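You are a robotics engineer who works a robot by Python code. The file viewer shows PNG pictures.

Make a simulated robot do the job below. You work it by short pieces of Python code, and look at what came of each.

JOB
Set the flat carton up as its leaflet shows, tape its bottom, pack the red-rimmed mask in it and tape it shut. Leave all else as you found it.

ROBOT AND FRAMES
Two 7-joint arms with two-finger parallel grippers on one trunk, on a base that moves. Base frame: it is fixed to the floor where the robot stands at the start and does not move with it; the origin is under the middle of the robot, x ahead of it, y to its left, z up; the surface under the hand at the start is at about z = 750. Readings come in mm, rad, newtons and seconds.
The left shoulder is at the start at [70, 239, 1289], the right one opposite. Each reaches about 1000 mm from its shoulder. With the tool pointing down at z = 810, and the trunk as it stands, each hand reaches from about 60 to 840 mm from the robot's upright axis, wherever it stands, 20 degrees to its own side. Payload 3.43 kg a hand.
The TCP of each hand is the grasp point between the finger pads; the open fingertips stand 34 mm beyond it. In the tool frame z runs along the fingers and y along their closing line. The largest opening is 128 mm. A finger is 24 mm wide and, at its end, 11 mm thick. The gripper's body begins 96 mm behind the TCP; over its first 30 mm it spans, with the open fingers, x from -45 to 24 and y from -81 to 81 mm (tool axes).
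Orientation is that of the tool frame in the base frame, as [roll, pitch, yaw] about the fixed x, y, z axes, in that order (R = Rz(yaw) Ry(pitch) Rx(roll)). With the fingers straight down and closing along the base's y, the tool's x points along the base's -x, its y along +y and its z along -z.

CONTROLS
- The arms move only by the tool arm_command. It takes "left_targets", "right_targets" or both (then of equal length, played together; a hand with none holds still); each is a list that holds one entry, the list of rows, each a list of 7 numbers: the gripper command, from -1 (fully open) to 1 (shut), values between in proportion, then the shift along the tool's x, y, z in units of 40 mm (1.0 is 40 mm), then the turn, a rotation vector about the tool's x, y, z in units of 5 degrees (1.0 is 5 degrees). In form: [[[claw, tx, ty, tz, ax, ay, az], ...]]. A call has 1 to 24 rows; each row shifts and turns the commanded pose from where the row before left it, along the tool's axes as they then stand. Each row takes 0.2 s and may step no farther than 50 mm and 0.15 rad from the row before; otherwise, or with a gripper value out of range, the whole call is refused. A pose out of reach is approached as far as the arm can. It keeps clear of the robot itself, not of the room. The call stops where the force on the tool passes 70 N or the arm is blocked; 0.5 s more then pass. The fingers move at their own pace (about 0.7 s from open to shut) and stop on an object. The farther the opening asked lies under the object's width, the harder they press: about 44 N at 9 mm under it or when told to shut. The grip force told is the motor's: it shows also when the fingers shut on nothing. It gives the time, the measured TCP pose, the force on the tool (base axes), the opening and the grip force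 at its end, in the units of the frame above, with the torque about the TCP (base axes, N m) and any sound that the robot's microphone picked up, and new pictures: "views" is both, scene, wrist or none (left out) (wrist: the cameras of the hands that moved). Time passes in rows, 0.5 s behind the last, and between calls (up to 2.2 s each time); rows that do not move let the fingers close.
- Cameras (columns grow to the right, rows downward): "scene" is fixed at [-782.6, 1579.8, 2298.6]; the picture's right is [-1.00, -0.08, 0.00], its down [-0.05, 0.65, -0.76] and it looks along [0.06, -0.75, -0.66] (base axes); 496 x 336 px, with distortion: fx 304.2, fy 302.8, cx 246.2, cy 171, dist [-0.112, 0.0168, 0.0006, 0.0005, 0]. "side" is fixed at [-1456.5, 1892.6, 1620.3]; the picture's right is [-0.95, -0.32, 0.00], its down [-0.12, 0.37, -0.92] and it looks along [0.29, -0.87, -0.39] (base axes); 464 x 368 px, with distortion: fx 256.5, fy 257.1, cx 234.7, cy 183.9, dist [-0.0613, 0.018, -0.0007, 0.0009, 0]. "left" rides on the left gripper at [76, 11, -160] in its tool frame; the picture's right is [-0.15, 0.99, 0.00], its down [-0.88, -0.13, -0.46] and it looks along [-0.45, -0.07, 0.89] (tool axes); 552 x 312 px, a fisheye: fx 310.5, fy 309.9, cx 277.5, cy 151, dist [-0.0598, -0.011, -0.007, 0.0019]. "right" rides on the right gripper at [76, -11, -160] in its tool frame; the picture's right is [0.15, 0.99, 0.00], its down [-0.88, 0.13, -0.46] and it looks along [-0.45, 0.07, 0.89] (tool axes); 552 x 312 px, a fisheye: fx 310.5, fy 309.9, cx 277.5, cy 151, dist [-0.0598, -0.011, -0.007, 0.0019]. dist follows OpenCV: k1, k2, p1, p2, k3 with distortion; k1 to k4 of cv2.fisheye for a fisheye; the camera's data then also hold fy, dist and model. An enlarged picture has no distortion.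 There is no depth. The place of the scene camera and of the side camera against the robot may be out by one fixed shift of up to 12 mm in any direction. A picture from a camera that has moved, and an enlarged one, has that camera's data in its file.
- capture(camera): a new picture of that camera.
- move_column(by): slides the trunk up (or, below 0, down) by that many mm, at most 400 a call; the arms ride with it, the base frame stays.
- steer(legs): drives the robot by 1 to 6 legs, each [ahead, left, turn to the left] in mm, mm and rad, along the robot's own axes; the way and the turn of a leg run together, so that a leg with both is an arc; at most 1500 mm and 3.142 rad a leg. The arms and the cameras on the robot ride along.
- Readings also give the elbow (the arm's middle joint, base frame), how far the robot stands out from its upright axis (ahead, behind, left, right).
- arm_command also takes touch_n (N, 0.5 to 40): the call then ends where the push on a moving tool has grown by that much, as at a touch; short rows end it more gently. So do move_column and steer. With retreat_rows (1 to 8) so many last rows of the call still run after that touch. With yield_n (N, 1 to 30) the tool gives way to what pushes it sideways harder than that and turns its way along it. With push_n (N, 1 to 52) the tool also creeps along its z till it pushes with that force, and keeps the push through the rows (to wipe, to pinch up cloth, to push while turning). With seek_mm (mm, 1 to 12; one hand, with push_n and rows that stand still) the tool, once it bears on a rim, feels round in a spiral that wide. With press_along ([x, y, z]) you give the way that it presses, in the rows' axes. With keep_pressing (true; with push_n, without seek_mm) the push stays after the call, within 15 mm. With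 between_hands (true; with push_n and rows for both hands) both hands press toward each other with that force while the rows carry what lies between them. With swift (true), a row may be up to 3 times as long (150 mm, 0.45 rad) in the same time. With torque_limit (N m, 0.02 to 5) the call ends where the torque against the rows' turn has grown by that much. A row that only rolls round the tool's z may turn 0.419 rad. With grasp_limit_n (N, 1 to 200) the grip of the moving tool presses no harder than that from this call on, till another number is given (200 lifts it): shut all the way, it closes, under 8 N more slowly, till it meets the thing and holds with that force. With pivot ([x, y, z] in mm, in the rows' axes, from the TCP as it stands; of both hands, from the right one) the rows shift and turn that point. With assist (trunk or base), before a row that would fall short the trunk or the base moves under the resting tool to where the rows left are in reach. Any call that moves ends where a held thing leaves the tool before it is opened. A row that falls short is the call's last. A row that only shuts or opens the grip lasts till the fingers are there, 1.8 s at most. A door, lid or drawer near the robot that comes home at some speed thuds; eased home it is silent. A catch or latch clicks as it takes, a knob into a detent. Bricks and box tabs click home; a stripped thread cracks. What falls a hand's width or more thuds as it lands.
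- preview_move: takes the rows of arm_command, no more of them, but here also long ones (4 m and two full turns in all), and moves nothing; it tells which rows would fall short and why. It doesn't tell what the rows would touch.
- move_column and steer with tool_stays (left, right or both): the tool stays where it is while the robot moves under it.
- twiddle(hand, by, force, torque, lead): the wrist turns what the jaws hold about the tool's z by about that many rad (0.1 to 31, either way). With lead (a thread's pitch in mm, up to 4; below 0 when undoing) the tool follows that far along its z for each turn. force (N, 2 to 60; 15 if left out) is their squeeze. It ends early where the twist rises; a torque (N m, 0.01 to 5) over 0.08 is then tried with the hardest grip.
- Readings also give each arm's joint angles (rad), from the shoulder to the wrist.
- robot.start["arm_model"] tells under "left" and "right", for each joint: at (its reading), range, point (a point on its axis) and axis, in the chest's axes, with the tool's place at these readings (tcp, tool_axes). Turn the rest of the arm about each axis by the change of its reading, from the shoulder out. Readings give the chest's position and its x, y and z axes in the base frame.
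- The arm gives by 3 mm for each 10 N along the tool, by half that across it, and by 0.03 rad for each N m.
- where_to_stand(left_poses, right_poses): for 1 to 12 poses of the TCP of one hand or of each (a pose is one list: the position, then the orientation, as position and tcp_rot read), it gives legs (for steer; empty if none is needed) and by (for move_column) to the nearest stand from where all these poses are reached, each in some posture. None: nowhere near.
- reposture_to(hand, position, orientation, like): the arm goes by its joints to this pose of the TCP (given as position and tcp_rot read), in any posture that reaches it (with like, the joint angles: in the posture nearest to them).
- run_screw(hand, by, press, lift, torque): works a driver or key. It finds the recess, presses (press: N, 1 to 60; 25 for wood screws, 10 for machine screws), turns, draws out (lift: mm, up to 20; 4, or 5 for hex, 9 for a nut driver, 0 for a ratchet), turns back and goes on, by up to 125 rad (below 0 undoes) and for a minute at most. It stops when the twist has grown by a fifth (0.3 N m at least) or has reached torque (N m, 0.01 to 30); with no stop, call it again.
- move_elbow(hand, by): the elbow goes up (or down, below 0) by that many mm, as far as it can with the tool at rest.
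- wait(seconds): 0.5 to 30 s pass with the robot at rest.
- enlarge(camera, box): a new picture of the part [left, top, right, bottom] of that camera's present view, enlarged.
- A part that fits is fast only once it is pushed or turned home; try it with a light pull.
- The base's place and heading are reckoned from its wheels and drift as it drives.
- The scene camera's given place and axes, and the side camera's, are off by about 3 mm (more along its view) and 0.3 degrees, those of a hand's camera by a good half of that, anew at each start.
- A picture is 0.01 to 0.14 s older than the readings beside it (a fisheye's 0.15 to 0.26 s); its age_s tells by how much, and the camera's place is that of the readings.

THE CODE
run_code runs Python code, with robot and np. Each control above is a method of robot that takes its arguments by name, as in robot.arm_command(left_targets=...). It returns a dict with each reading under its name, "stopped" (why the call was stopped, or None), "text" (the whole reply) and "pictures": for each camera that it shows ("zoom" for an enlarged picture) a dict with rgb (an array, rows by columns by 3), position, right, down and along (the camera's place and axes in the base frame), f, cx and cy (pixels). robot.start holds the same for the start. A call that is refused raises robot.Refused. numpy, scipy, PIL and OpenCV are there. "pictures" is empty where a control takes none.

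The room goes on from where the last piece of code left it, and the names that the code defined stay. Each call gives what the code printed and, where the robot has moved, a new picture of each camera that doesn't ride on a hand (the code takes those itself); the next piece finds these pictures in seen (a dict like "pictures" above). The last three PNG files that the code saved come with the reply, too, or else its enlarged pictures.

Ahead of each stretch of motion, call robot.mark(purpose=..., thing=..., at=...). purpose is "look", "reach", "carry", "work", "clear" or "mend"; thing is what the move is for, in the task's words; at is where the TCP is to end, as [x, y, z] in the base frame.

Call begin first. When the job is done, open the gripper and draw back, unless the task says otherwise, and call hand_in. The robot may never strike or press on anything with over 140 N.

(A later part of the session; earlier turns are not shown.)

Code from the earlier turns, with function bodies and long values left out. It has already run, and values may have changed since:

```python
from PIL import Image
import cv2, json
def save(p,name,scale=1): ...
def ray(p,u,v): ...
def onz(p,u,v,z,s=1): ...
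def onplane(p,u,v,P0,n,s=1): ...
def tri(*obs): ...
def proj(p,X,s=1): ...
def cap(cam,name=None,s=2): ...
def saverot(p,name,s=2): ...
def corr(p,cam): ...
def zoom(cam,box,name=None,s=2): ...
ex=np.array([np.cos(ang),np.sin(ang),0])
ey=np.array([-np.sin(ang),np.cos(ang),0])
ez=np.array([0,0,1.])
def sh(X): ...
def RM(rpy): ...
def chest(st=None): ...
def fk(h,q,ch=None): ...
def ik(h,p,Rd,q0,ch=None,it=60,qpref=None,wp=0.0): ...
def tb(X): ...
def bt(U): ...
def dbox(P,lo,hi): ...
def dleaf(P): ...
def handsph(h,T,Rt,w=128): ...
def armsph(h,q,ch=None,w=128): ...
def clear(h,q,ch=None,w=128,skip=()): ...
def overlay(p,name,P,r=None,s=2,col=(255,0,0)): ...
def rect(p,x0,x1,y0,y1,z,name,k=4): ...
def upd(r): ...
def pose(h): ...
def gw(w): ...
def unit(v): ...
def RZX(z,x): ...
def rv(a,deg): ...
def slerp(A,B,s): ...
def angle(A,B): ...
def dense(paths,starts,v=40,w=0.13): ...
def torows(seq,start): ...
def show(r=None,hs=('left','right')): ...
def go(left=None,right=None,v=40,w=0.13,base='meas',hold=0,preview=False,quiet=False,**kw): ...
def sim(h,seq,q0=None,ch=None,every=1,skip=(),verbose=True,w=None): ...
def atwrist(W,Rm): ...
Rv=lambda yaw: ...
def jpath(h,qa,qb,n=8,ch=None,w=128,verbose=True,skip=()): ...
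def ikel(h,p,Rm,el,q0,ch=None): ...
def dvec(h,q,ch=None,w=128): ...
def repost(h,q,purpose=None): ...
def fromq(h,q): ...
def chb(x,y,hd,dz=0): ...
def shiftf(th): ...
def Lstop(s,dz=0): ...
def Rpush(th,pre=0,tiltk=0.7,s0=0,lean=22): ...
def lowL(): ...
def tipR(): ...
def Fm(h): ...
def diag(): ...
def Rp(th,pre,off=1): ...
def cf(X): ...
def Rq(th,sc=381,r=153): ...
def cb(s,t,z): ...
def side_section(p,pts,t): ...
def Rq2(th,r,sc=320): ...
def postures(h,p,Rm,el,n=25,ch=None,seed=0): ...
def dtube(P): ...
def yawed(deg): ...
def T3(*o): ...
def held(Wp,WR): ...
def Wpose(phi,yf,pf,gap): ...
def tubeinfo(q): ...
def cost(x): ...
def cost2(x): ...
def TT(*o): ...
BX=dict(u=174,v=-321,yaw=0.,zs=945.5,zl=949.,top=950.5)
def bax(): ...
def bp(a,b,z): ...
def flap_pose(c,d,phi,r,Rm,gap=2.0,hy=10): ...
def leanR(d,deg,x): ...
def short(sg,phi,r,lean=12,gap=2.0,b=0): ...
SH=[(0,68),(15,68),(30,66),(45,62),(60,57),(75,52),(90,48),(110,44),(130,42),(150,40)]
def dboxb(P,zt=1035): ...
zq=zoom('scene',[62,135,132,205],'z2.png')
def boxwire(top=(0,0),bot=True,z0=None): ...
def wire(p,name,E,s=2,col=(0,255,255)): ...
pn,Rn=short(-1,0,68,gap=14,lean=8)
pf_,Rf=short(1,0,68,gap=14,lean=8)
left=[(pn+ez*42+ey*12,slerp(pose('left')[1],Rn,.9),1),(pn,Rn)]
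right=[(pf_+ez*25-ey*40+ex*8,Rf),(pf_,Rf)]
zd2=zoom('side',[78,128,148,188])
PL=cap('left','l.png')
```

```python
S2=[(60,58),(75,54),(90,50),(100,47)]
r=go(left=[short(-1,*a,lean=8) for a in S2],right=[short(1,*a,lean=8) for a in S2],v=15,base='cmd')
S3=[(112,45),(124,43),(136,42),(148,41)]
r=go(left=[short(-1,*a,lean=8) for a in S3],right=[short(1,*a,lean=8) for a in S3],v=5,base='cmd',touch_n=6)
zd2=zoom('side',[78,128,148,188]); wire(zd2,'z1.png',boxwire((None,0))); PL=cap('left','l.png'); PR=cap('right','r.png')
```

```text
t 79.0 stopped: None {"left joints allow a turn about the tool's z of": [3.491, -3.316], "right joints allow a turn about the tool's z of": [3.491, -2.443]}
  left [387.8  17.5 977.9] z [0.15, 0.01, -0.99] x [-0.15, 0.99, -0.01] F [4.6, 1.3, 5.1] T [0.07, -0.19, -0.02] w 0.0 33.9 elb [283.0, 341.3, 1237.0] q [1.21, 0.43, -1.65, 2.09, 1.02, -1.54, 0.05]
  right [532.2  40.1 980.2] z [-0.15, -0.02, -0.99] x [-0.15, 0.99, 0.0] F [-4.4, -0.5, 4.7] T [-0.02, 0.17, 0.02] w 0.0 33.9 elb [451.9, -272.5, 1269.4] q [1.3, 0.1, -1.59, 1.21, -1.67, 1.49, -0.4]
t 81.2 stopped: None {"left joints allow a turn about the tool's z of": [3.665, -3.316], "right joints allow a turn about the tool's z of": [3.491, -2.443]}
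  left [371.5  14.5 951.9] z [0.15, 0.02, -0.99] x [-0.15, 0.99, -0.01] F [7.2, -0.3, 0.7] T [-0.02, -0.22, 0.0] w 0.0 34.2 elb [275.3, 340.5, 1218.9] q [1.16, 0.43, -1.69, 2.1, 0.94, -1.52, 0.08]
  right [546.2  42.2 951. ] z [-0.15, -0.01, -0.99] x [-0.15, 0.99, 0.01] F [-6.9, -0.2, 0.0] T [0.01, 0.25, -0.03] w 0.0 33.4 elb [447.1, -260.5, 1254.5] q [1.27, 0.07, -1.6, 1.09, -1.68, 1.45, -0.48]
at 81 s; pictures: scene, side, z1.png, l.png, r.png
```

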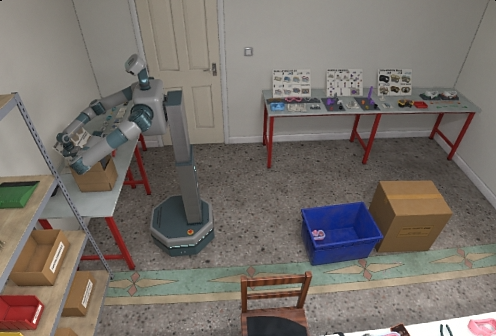

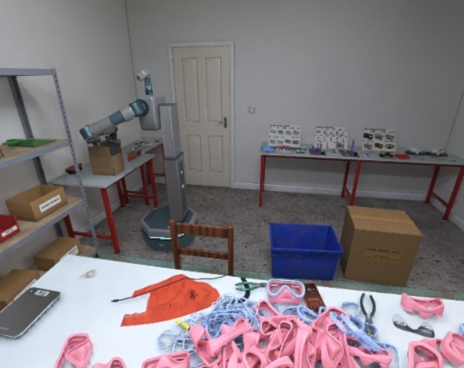

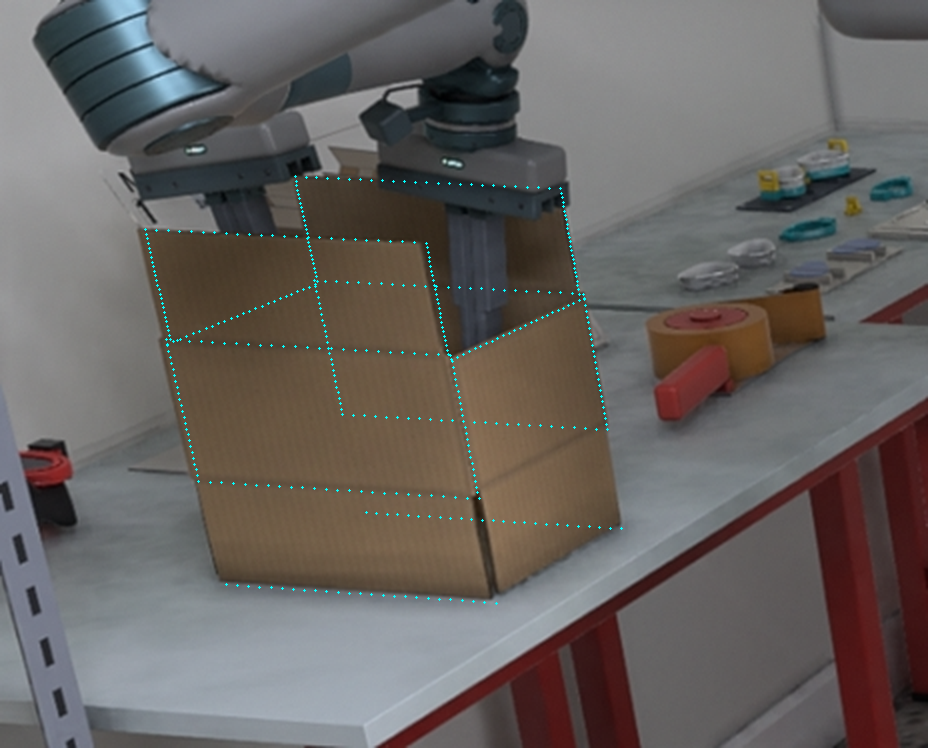

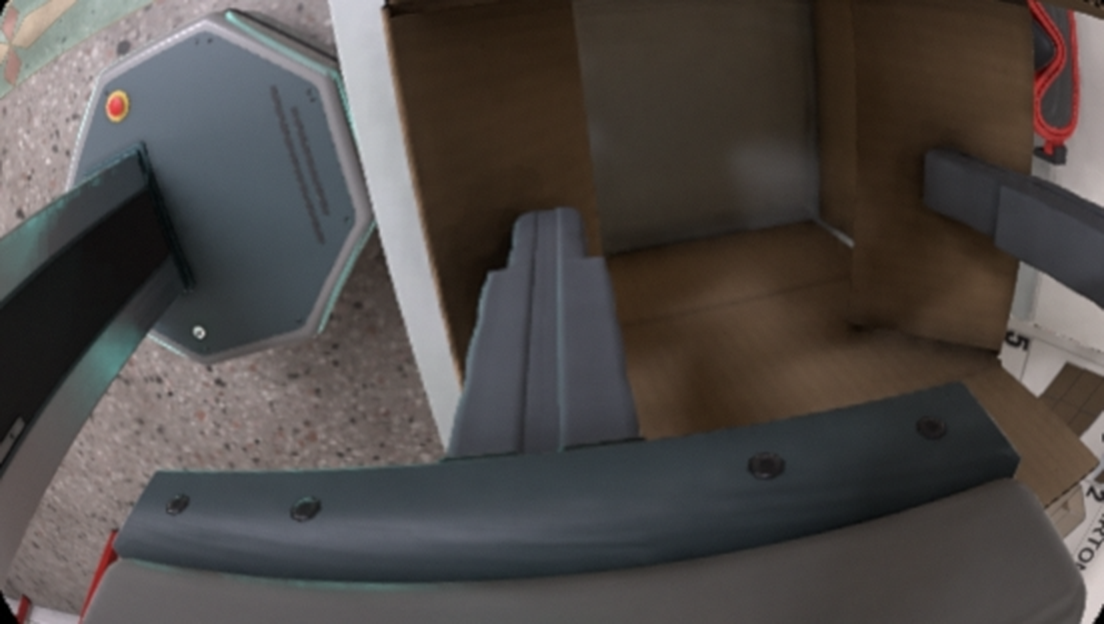

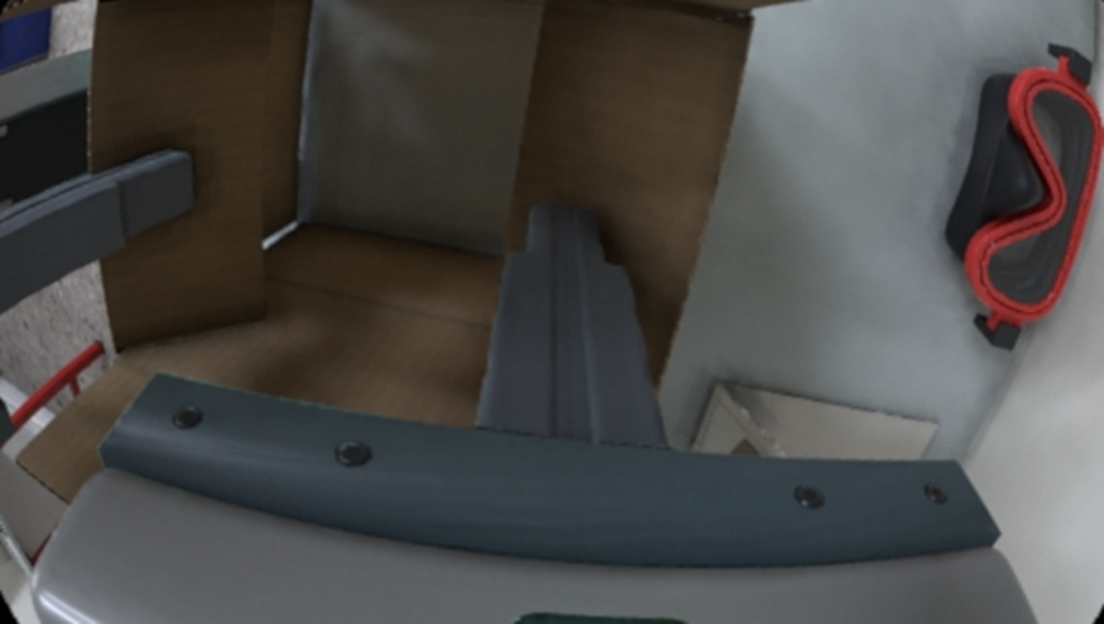

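```python
def upS(sg,z): p,Rm=short(sg,100,45,lean=8); return (np.array([p[0],p[1],z+34]),Rm)
robot.mark(purpose='reach',thing='carton: long bottom flaps',at=bp(0,120,1045).tolist())
r=go(left=[short(-1,125,43,lean=8),short(-1,100,45,lean=8),upS(-1,1005)],right=[short(1,125,43,lean=8),short(1,100,45,lean=8),upS(1,1005)],v=[18,18,30],base='cmd')
zd2=zoom('side',[78,128,148,188]); wire(zd2,'z1.png',boxwire((90,0))); PL=cap('left','l.png'); PR=cap('right','r.png')
```

```text
t 82.6 stopped: None {"left joints allow a turn about the tool's z of": [3.316, -3.142], "right joints allow a turn about the tool's z of": [3.316, -2.618]}
  left [ 381.7   18.3 1039.6] z [0.14, 0.01, -0.99] x [-0.14, 0.99, -0.01] F [0.5, 0.2, -0.4] T [0.03, 0.0, 0.0] w 0.0 33.9 elb [294.8, 344.9, 1272.9] q [1.29, 0.44, -1.58, 2.16, 1.14, -1.62, 0.08]
  right [ 534.5   41.5 1040.6] z [-0.14, -0.01, -0.99] x [-0.15, 0.99, 0.01] F [-0.2, 0.2, -0.5] T [0.02, 0.02, 0.01] w 0.0 34.4 elb [462.0, -279.5, 1303.6] q [1.38, 0.12, -1.55, 1.27, -1.62, 1.55, -0.36]
at 83 s; pictures: scene, side, z1.png, l.png, r.png
```

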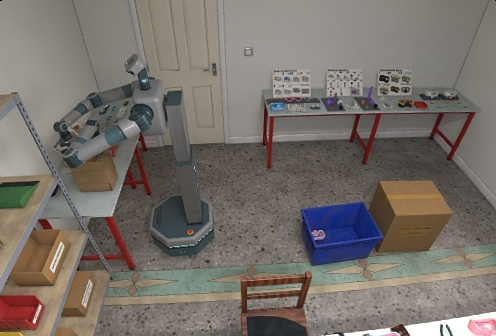

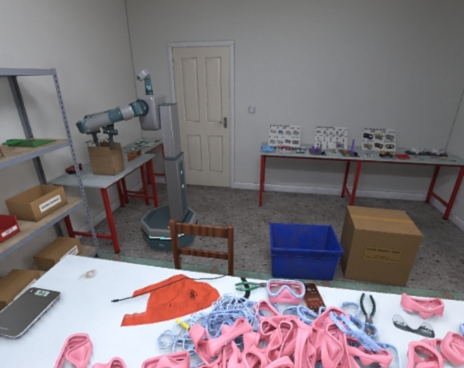

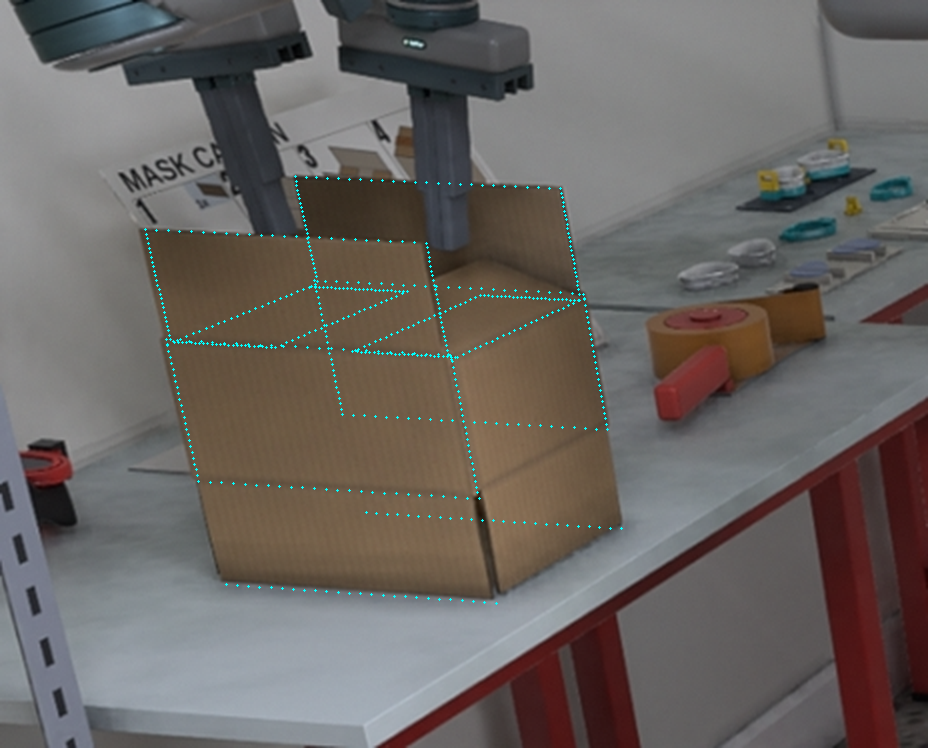

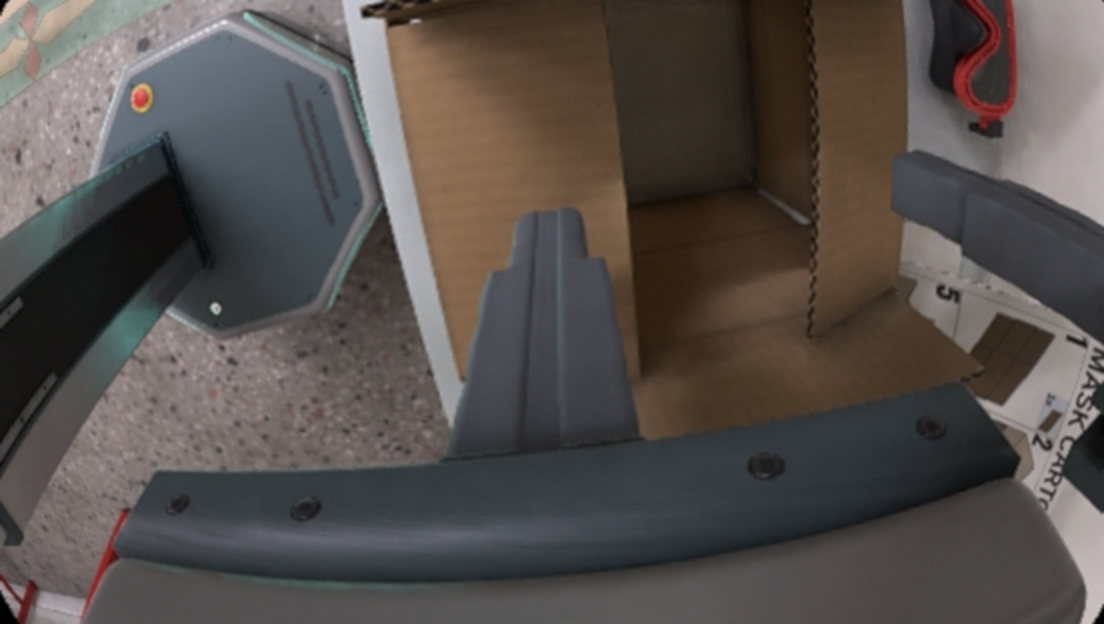

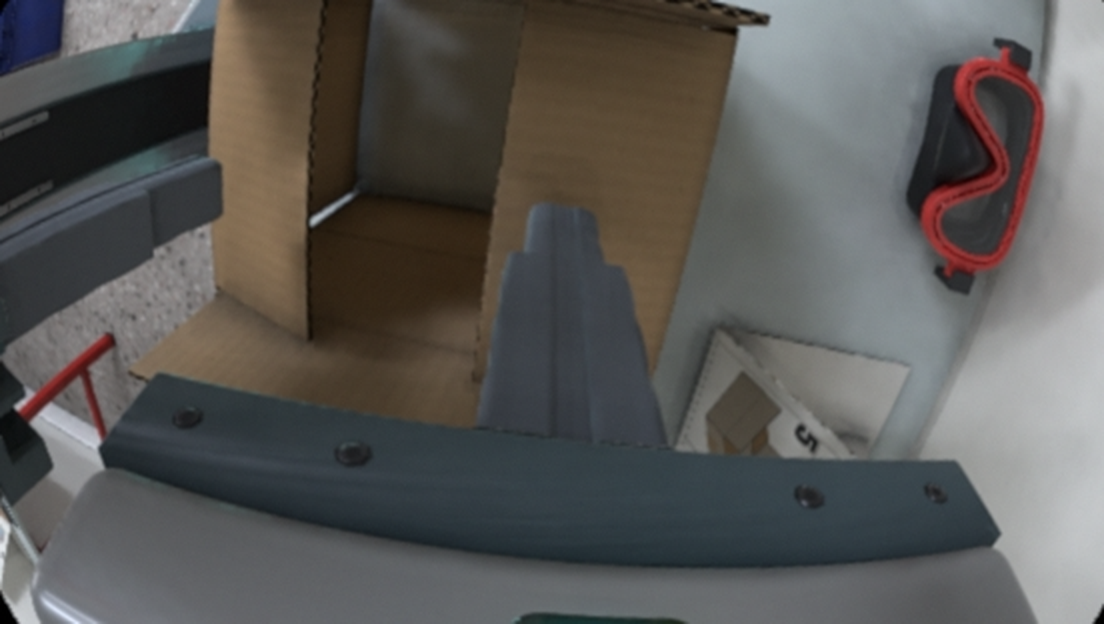

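```python
zl=zoom('left',[160,0,500,200],'z1.png'); zr=zoom('right',[60,0,400,200],'z2.png')
```

```text
at 83 s; pictures: z1.png, z2.png
```

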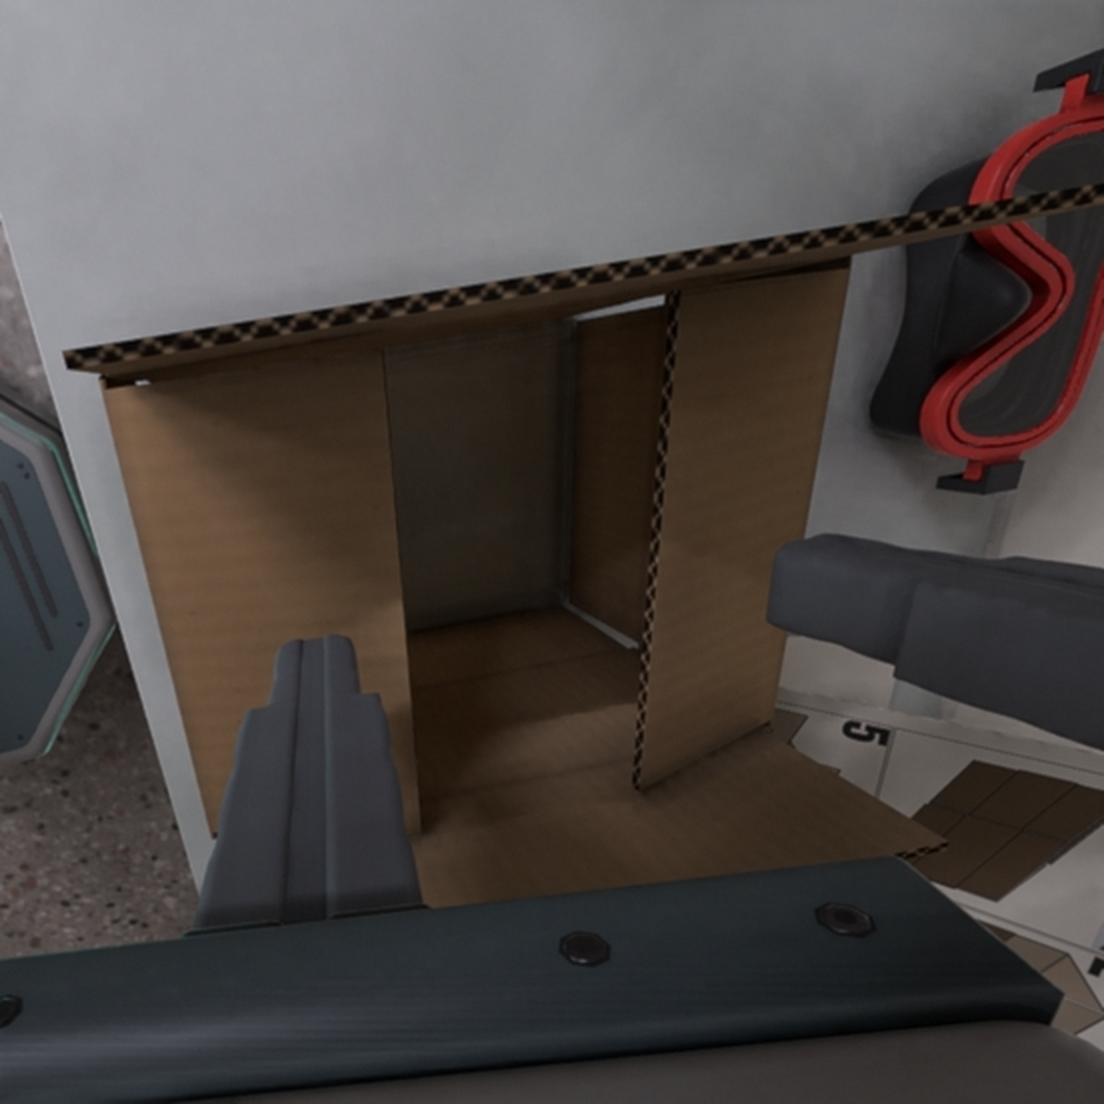

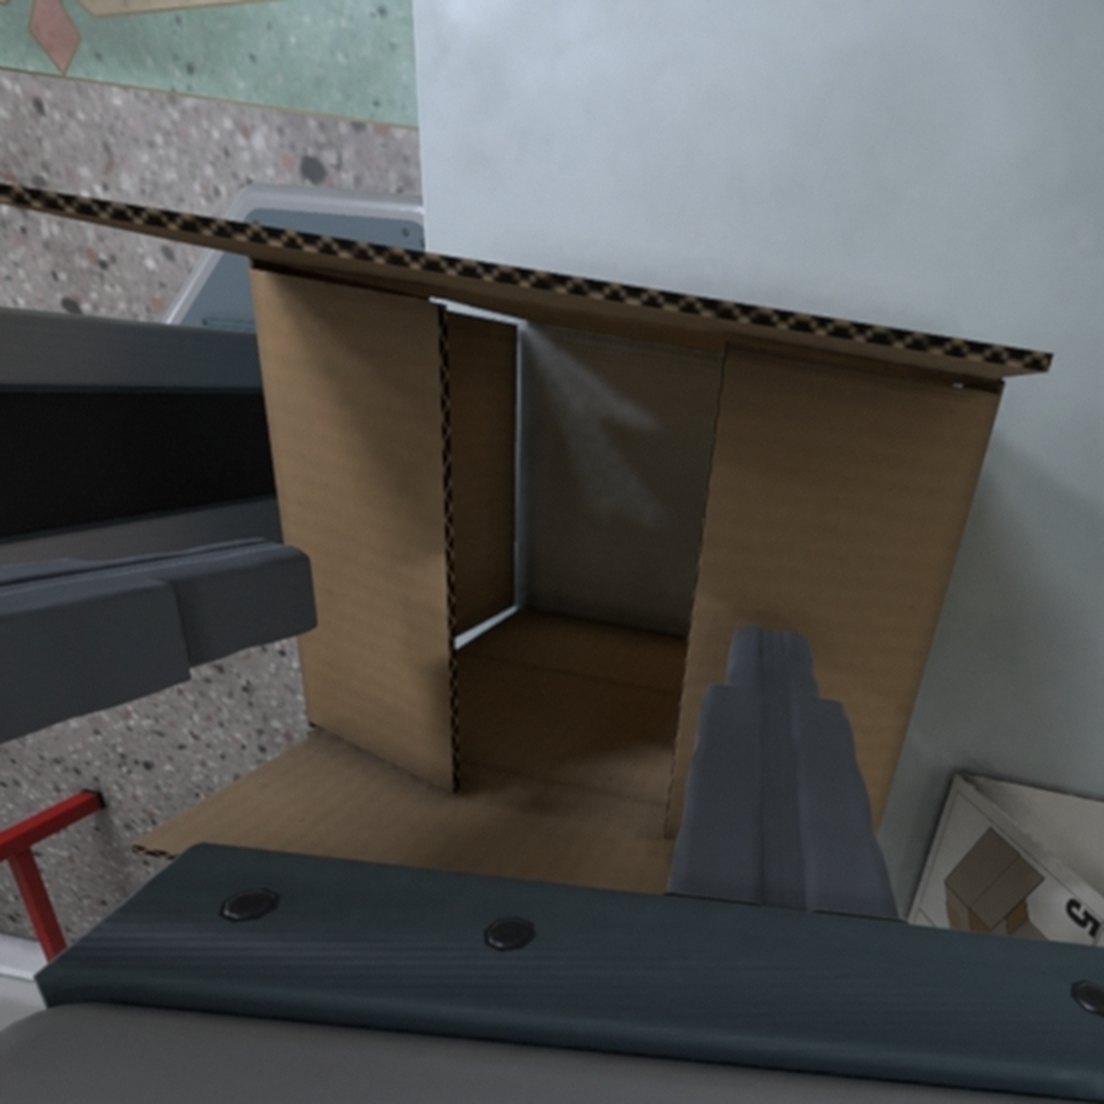

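```python
for n,a,b in (('NL crease',(100,375),(250,258)),('FL crease',(851,256),(1003,381)),('NR crease',(212,836),(309,724)),('near tip R',(421,832),(456,792)),('far tip R',(641,789),(666,836)),('near tip L',(384,352),(441,306)),('far tip L',(678,292),(725,346))):
    print(n,TT((zl,*a,2),(zr,*b,2)))
print([tb(onz(zl,*uv,1034.5,2)) for uv in((64,360),(1100,192),(947,846))],[tb(onz(zr,*uv,1034.5,2)) for uv in((1050,363),(0,192),(133,848))])
```

```text
NL crease (array([  49.7, -236.3,  941.9]), array([0.6, 0.6]))
FL crease (array([ 298.2, -236.9,  942.6]), array([0.3, 0.3]))
NR crease (array([  46.6, -409.5,  942. ]), array([0.1, 0.1]))
near tip R (array([ 129.4, -408.5,  970.9]), array([0.1, 0.1]))
far tip R (array([ 215.7, -404.6,  977.5]), array([0.5, 0.5]))
near tip L (array([ 132.6, -242.4,  972.2]), array([0.2, 0.2]))
far tip L (array([ 217.3, -240.3,  976.8]), array([0.3, 0.3]))
[array([  55.3, -235.5, 1034.5]), array([ 276.4, -235.8, 1034.5]), array([ 289.1, -411. , 1034.5])] [array([ 292.6, -235.9, 1034.5]), array([  69. , -235.8, 1034.5]), array([  54.7, -410.5, 1034.5])]
at 83 s; pictures: none, as the robot has not moved
```

```python
BX.update(u=173.5,v=-323,zs=943,zl=947.5)
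AH=-70
def longL(phi,r,gap=3.2,out=0):
    A,Bv=bax(); Rm=rv(A,-out)@leanR(A,15,Bv); p=np.radians(phi); d=-Bv
    f=d*np.sin(p)+ez*np.cos(p); n=-d*np.cos(p)+ez*np.sin(p)
    E=bp(AH,86,BX['zl'])+r*f+gap*n
    sy=-np.sign(Rm[2,1])          # lowest edge
    return (E-Rm@np.array([-12,sy*8,34]),Rm)
def longR(phi,r,lean,gap=3.2,edge=12):
    A,Bv=bax(); d=Bv; Rm=leanR(d,lean,ez+d); p=np.radians(phi)
    f=d*np.sin(p)+ez*np.cos(p); n=-d*np.cos(p)+ez*np.sin(p)
    return (bp(AH,-86,BX['zl'])+r*f+gap*n-Rm@np.array([edge,0,34]),Rm)
print(longL(0,70,out=8)[1][:,2]@np.stack([ex,ey,ez],1))
pl,Rl=longL(0,70,gap=14,out=8); pr_,Rr_=longR(0,70,25,gap=14)
pL0,RL0=pose('left'); pR0,RR0=pose('right')
left=[(pL0+ez*48+ey*25,slerp(RL0,Rl,.3)),(pl+ez*38-ey*10,Rl),(pl,Rl)]
right=[(pR0+ez*50-ey*25-ex*10,slerp(RR0,Rr_,.15)),(pr_+ez*42+ex*40,slerp(RR0,Rr_,.9)),(pr_,Rr_)]
LG=[(0,70,8,25,12,70),(15,70,7,25,12,70),(30,70,6,25,12,70),(45,70,4,25,12,70),(60,72,2,25,12,72)]
left2=[longL(p,r,out=o) for p,r,o,l,e,r2 in LG]; right2=[longR(p,r2,l,edge=e) for p,r,o,l,e,r2 in LG]
left3=[longL(68,80),longL(76,90),(longL(90,98)[0]+ez*10,longL(90,98)[1])]; right3=[longR(72,48,32,edge=-12),longR(82,48,39,edge=-12),longR(87,48,45,edge=-12)]
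D=go(left=left+left2+left3,right=right+right2+right3,preview=True)
QL=sim('left',D['left'],every=4); QR=sim('right',D['right'],every=4)
def handgap(a,b,wl=0,wr=0):
    P,r1=handsph('left',a[0],a[1],wl); Q,r2=handsph('right',b[0],b[1],wr); return (np.linalg.norm(P[:,None]-Q[None],axis=2)-r1[:,None]-r2[None]).min()
print([round(handgap(a,b)) for a,b in zip(D['left'],D['right'])])
print(tb(left3[-1][0]+left3[-1][1][:,2]*34))
```

```text
[ 0.3 -0.1 -1. ]
16 rows: every row is in reach
0 [ 379.9   30.7 1063.6] err 0 0.00 elb [ 287.5  364.9 1285.2] [1.32, 0.48, -1.55, 2.2, 1.17, -1.61, 0.07] [('post', (76, 10)), ('post2', (76, 10)), ('board', (120, 9))]
4 [ 376.6  103.1 1088.2] err 0 0.00 elb [ 218.   444.1 1301.4] [1.32, 0.73, -1.49, 2.32, 1.14, -1.51, -0.04] [('post', (120, 13)), ('post2', (120, 13)), ('board', (168, 12))]
8 [ 376.2  122.3 1050.4] err 0 0.00 elb [ 189.3  460.1 1280.4] [1.24, 0.8, -1.52, 2.31, 1.03, -1.42, -0.09] [('post', (135, 14)), ('post2', (135, 14)), ('board', (164, 14))]
12 [ 386.1   55.6 1020.7] err 0 0.00 elb [ 259.2  386.2 1252.8] [1.22, 0.55, -1.59, 2.23, 0.95, -1.57, 0.05] [('post', (96, 10)), ('post2', (96, 10)), ('board', (115, 10))]
15 [391.8  17.6 995.6] err 0 0.00 elb [ 283.4  343.1 1233.2] [1.19, 0.43, -1.63, 2.15, 0.9, -1.6, 0.09] [('post', (86, 9)), ('post2', (86, 9)), ('board', (100, 9))]
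0 [ 531.4   28.4 1065.6] err 0 0.00 elb [ 468.5 -300.4 1312.1] [1.4, 0.17, -1.53, 1.34, -1.6, 1.56, -0.34] [('leaf', (246, 78)), ('post', (263, 83)), ('post2', (267, 83))]
4 [ 470.2  -71.4 1086.6] err 0 0.00 elb [ 447.8 -476.8 1292.6] [1.31, 0.58, -1.43, 1.93, -1.67, 1.34, -0.19] [('table', (302, 52)), ('leaf', (306, 78)), ('wall', (357, 80))]
8 [ 409.7  -95.5 1043.2] err 0 0.00 elb [ 413.2 -532.  1250.9] [1.17, 0.71, -1.45, 2.16, -1.86, 1.19, -0.1] [('table', (260, 36)), ('leaf', (340, 78)), ('wall', (426, 80))]
12 [ 400.3  -32.2 1012. ] err 0 0.00 elb [ 427.6 -468.8 1222.3] [1.13, 0.55, -1.48, 2.06, -1.96, 1.18, -0.02] [('table', (228, 36)), ('leaf', (325, 78)), ('post', (388, 53))]
15 [400.7 -35.5 985.7] err 0 0.00 elb [ 377.5 -534.2 1179.6] [0.94, 0.69, -1.42, 2.03, -1.91, 0.78, -0.3] [('table', (206, 36)), ('leaf', (296, 78)), ('post', (385, 53))]
[22, 25, 54, 76, 119, 177, 185, 193, 172, 133, 96, 61, 28, 30, 24, 13]
[ 111.2 -323.   962.8]
at 83 s; pictures: scene, side
```

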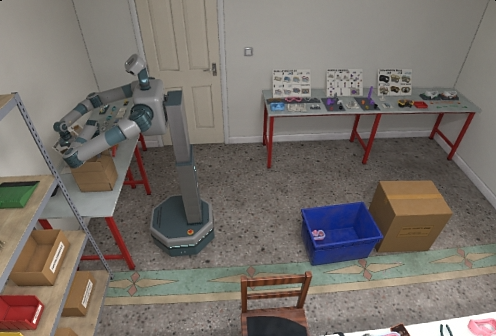

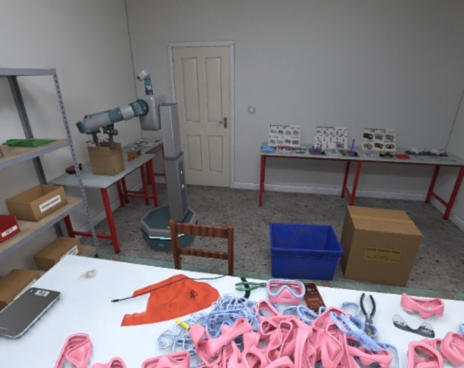

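```python
robot.mark(purpose='reach',thing='carton: long bottom flaps',at=pl.tolist())
r=go(left=left,right=right,v=[35,40,25])
print(pl,pr_)
robot.mark(purpose='work',thing='carton: fold the long bottom flaps in',at=longL(90,98)[0].tolist())
r=go(left=left2,right=right2,v=13,hold=2)
zd2=zoom('side',[78,128,148,188]); wire(zd2,'z1.png',boxwire((None,60))); PL=cap('left','l.png'); PR=cap('right','r.png')
```

```text
t 85.0 stopped: None {"left joints allow a turn about the tool's z of": [3.316, -3.491], "right joints allow a turn about the tool's z of": [3.491, -2.967]}
  left [ 373.   130.7 1050. ] z [0.28, -0.09, -0.96] x [-0.15, 0.98, -0.13] F [0.3, 0.1, -0.2] T [-0.02, -0.01, -0.02] w 0.0 34.3 elb [177.2, 465.6, 1285.1] q [1.23, 0.82, -1.52, 2.32, 1.01, -1.42, -0.1]
  right [ 410.8 -108.  1044.6] z [-0.06, 0.41, -0.91] x [-0.13, 0.9, 0.42] F [0.0, 0.5, 0.0] T [0.0, -0.01, -0.03] w 0.0 33.9 elb [405.7, -544.9, 1253.6] q [1.15, 0.74, -1.44, 2.17, -1.86, 1.19, -0.12]
[ 374.6  133.  1050.4] [ 411.2 -106.2 1043.2]
t 86.7 stopped: stopped in row 7 (left hand): the force on the tool passed its limit at 75 N (the readings are from after the stop); the commanded pose is now the measured one {"left joints allow a turn about the tool's z of": [3.491, -3.316], "right joints allow a turn about the tool's z of": [3.316, -3.316], 'stops so far': '1, the hardest at 75 N', 'stopped in row 7 (left hand)': 'the force on the tool passed its limit at 75 N (the readings are from after the stop); the commanded pose is now the measured one'}
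  left [ 385.2  112.2 1046.1] z [0.26, 0.04, -0.96] x [-0.19, 0.98, -0.01] F [0.1, 4.9, -0.2] T [0.13, 0.1, 0.04] w 0.0 0.0 elb [229.0, 427.2, 1277.8] q [1.26, 0.67, -1.56, 2.28, 1.0, -1.6, 0.01]
  right [ 417.4  -83.9 1034. ] z [-0.05, 0.34, -0.94] x [-0.13, 0.93, 0.35] F [1.3, -5.1, 0.3] T [-0.1, -0.02, -0.03] w 0.0 34.5 elb [420.9, -503.2, 1249.1] q [1.17, 0.64, -1.45, 2.13, -1.9, 1.28, -0.04]
at 87 s; hardest force stop 75 N; pictures: scene, side, z1.png, l.png, r.png
```

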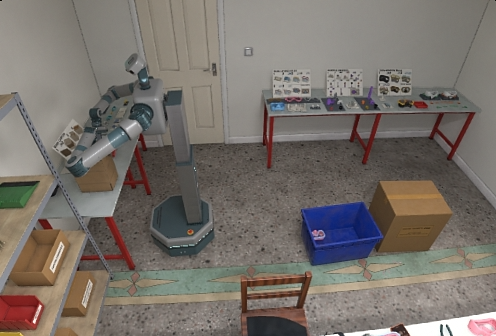

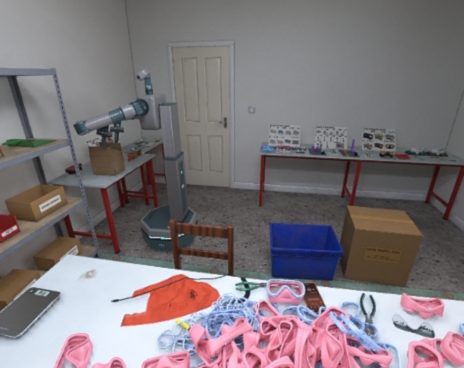

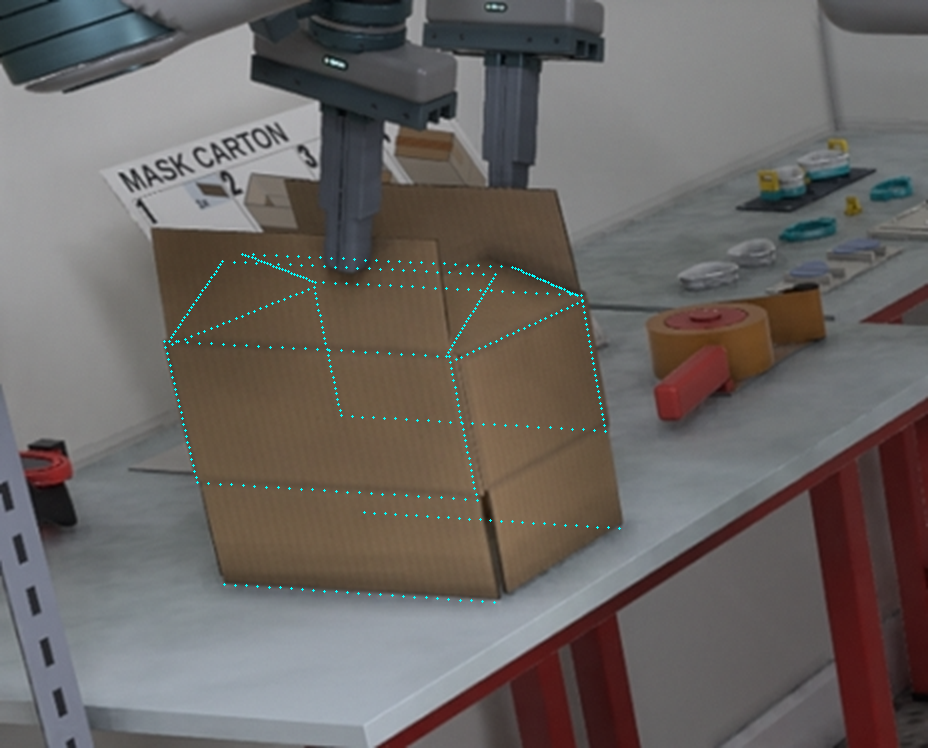

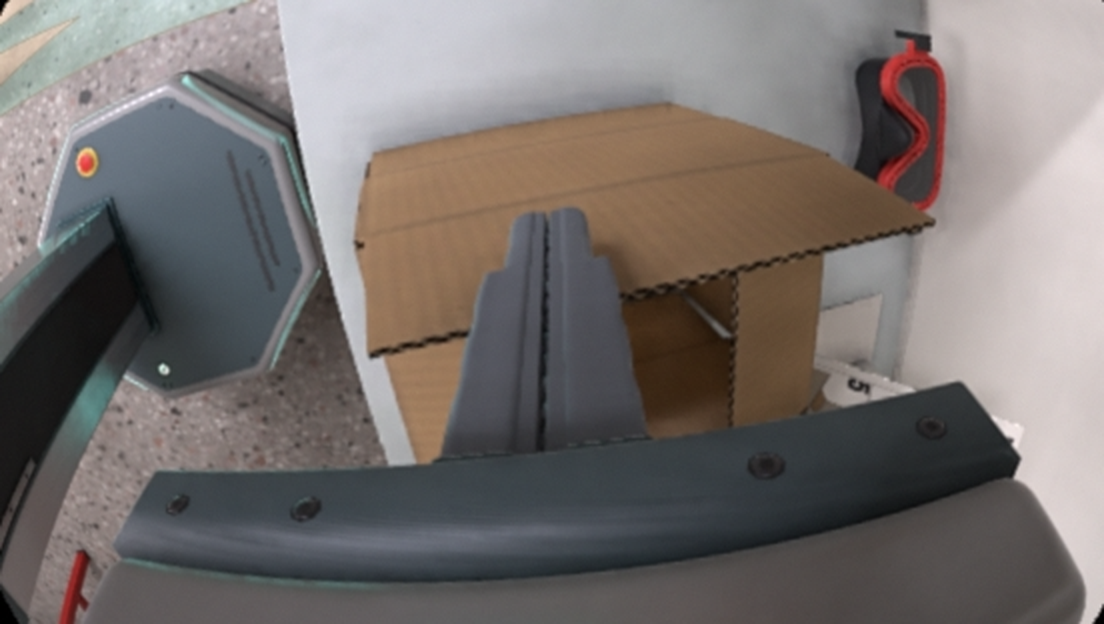

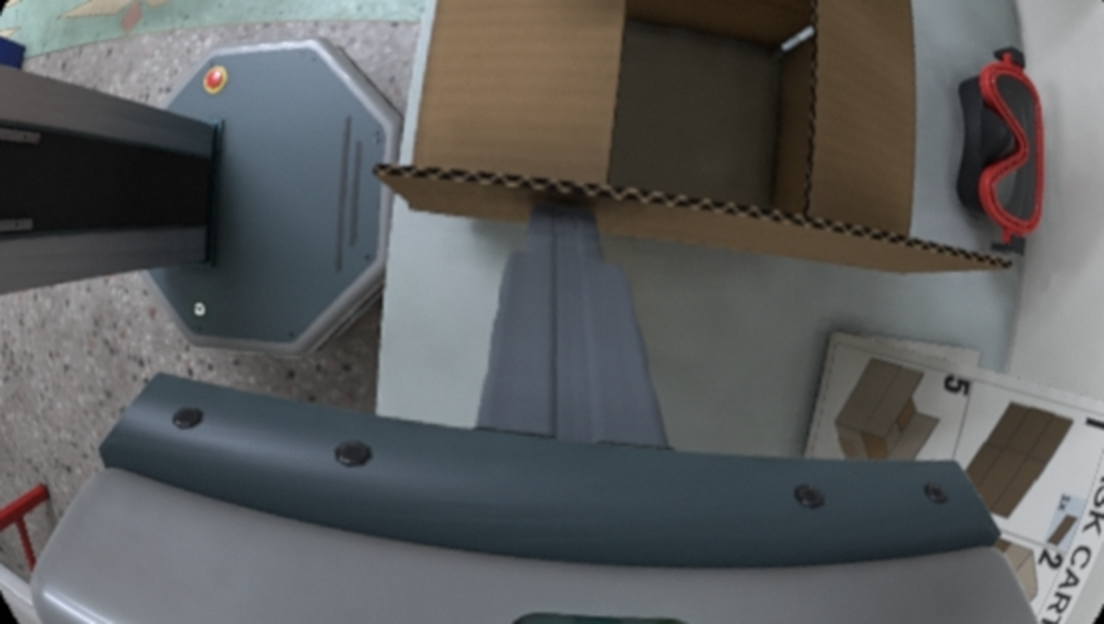

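```python
zl=zoom('left',[160,30,480,230],'z1.png'); zr=zoom('right',[170,0,520,150],'z2.png'); zq=zoom('scene',[62,135,132,205],'z3.png')
```

```text
at 87 s; pictures: z1.png, z2.png, z3.png
```

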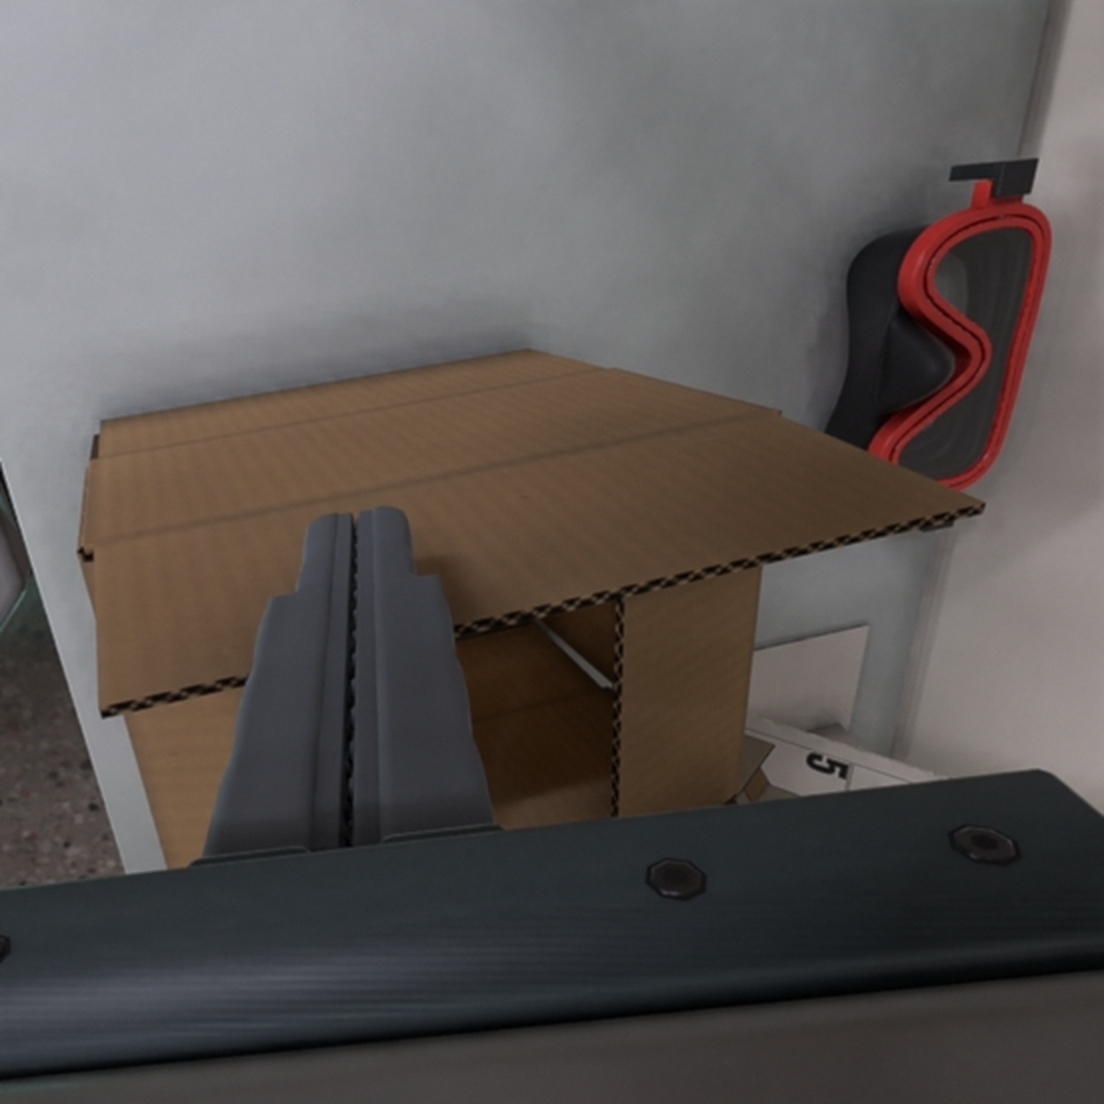

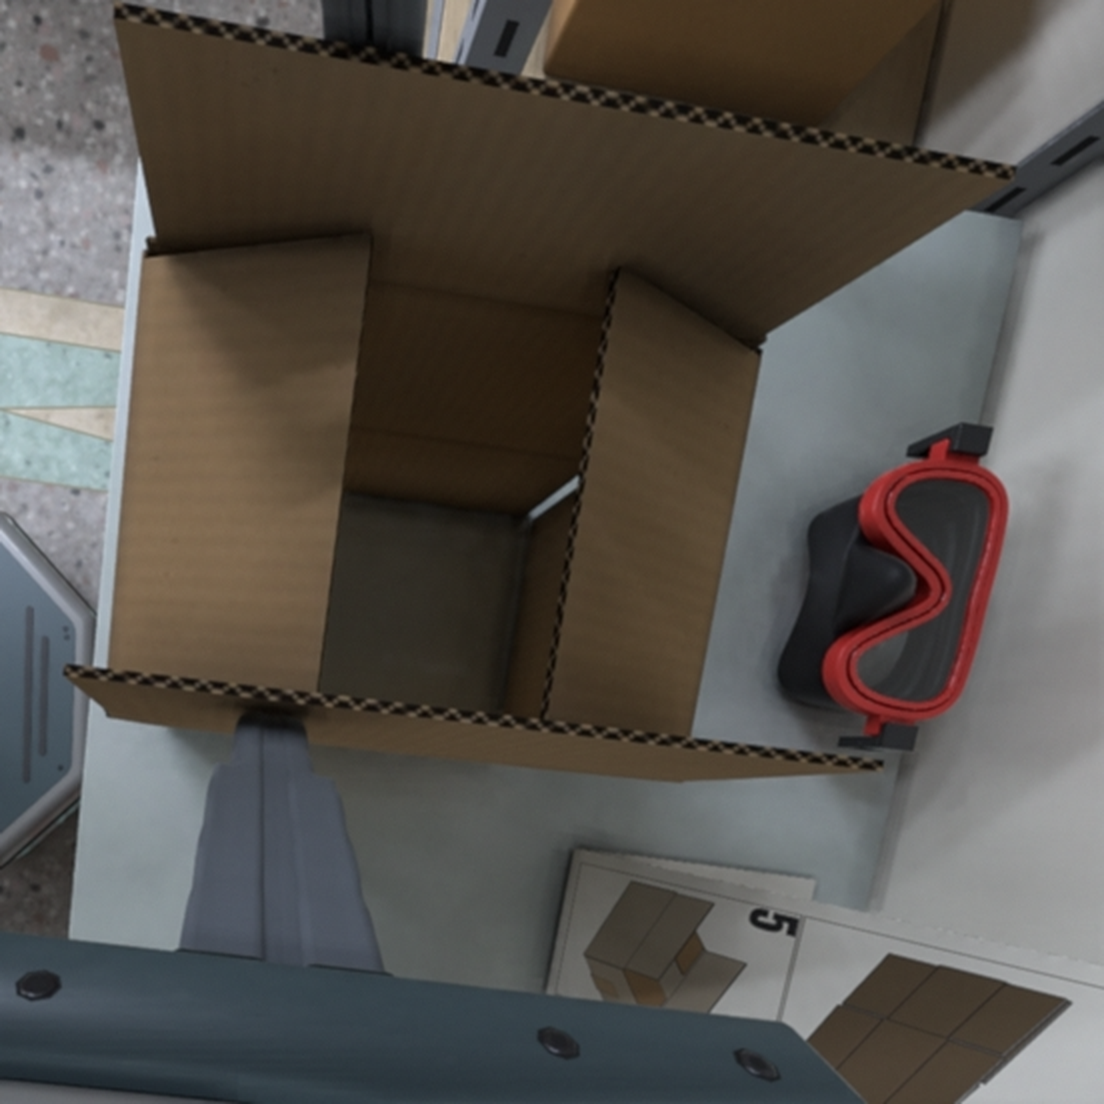

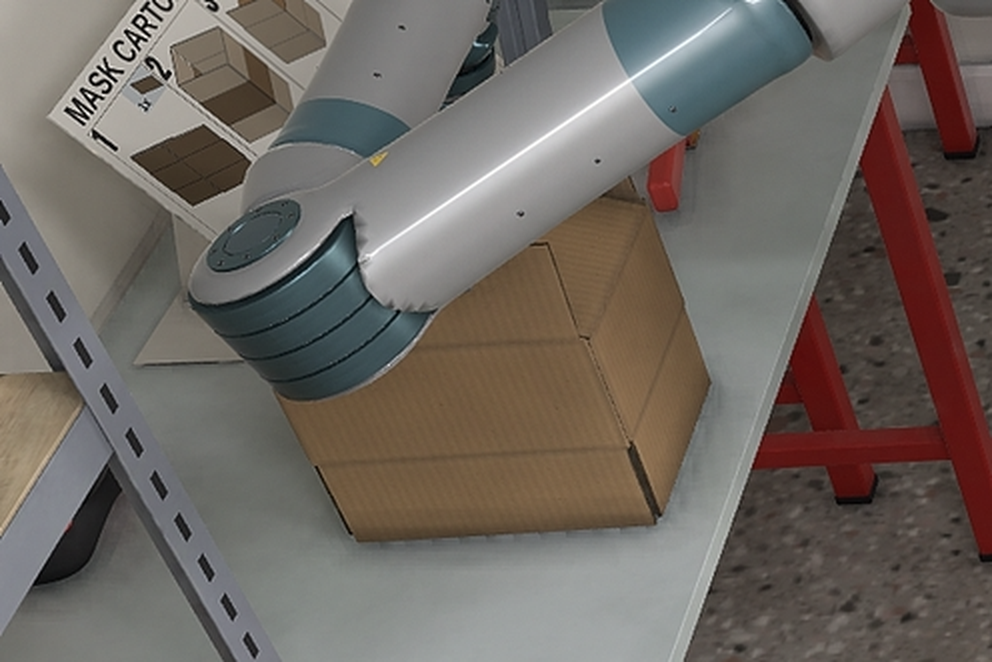

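```python
print([tb(onz(zl,*uv,750,2)) for uv in((101,419),(531,349))])
print('NL',TT((zl,80,550,2),(zr,149,238,2)),'FL',TT((zl,780,411,2),(zr,766,340,2)))
print('Lflap',TT((zl,102,708,2),(zr,115,5,2)),TT((zl,985,503,2),(zr,1016,168,2)))
print([tb(onz(zr,*uv,1032,2)) for uv in((66,670),(883,766))])
Rh=RZX(-ez,ey)
def holdS(z,b=45,a=0): return (bp(a,b,z+34),Rh)
pL0,RL0=pose('left'); pR0,RR0=pose('right')
AH=-25; pr_,Rr_=longR(8,74,25,gap=10); AH=-70
left=[(pL0+ey*12+ez*8,RL0),(pL0+ey*14+ez*42,slerp(RL0,Rh,.3),gw(30)),holdS(1048,48,-5)+(gw(100),),holdS(990)+(gw(100),)]
right=[(pR0-ey*12,RR0),(pr_*0.5+pR0*0.5-ey*8,Rr_),(pr_,Rr_),None]
D=go(left=left+[holdS(928)],right=right,preview=True); QL=sim('left',D['left'],every=3)
```

```text
[array([  49. , -239.5,  750. ]), array([ 285.2, -238.9,  750. ])]
NL (array([  46.7, -236.2,  954.5]), array([2.1, 2.1])) FL (array([ 285.1, -234.2,  954.2]), array([2.1, 2.1]))
Lflap (array([  50.4, -243.9, 1037.2]), array([1., 1.])) (array([ 281.7, -242.1, 1038.2]), array([1.8, 1.8]))
[array([  53. , -399.8, 1032. ]), array([ 291.7, -396.4, 1032. ])]
9 rows: every row is in reach
0 [ 383.4  124.1 1054.1] err 0 0.00 elb [ 220.   436.  1285.4] [1.27, 0.71, -1.55, 2.28, 1.02, -1.57, -0.03] [('post', (119, 12)), ('post2', (119, 12)), ('board', (153, 12))]
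3 [ 427.8   91.8 1084. ] err 0 0.00 elb [ 268.6  395.1 1310.3] [1.36, 0.57, -1.49, 2.01, 1.33, -1.6, -0.19] [('post', (71, 11)), ('post2', (71, 11)), ('board', (137, 11))]
6 [ 455.5   72.5 1024. ] err 0 0.00 elb [ 284.5  363.6 1278.4] [1.29, 0.48, -1.53, 1.83, 1.3, -1.54, -0.29] [('post', (64, 10)), ('post2', (64, 10)), ('board', (104, 11))]
8 [455.5  72.5 962. ] err 0 0.00 elb [ 277.6  356.1 1245.5] [1.21, 0.47, -1.58, 1.76, 1.22, -1.46, -0.32] [('post', (73, 10)), ('post2', (73, 10)), ('board', (88, 11))]
at 87 s; pictures: scene, side
```

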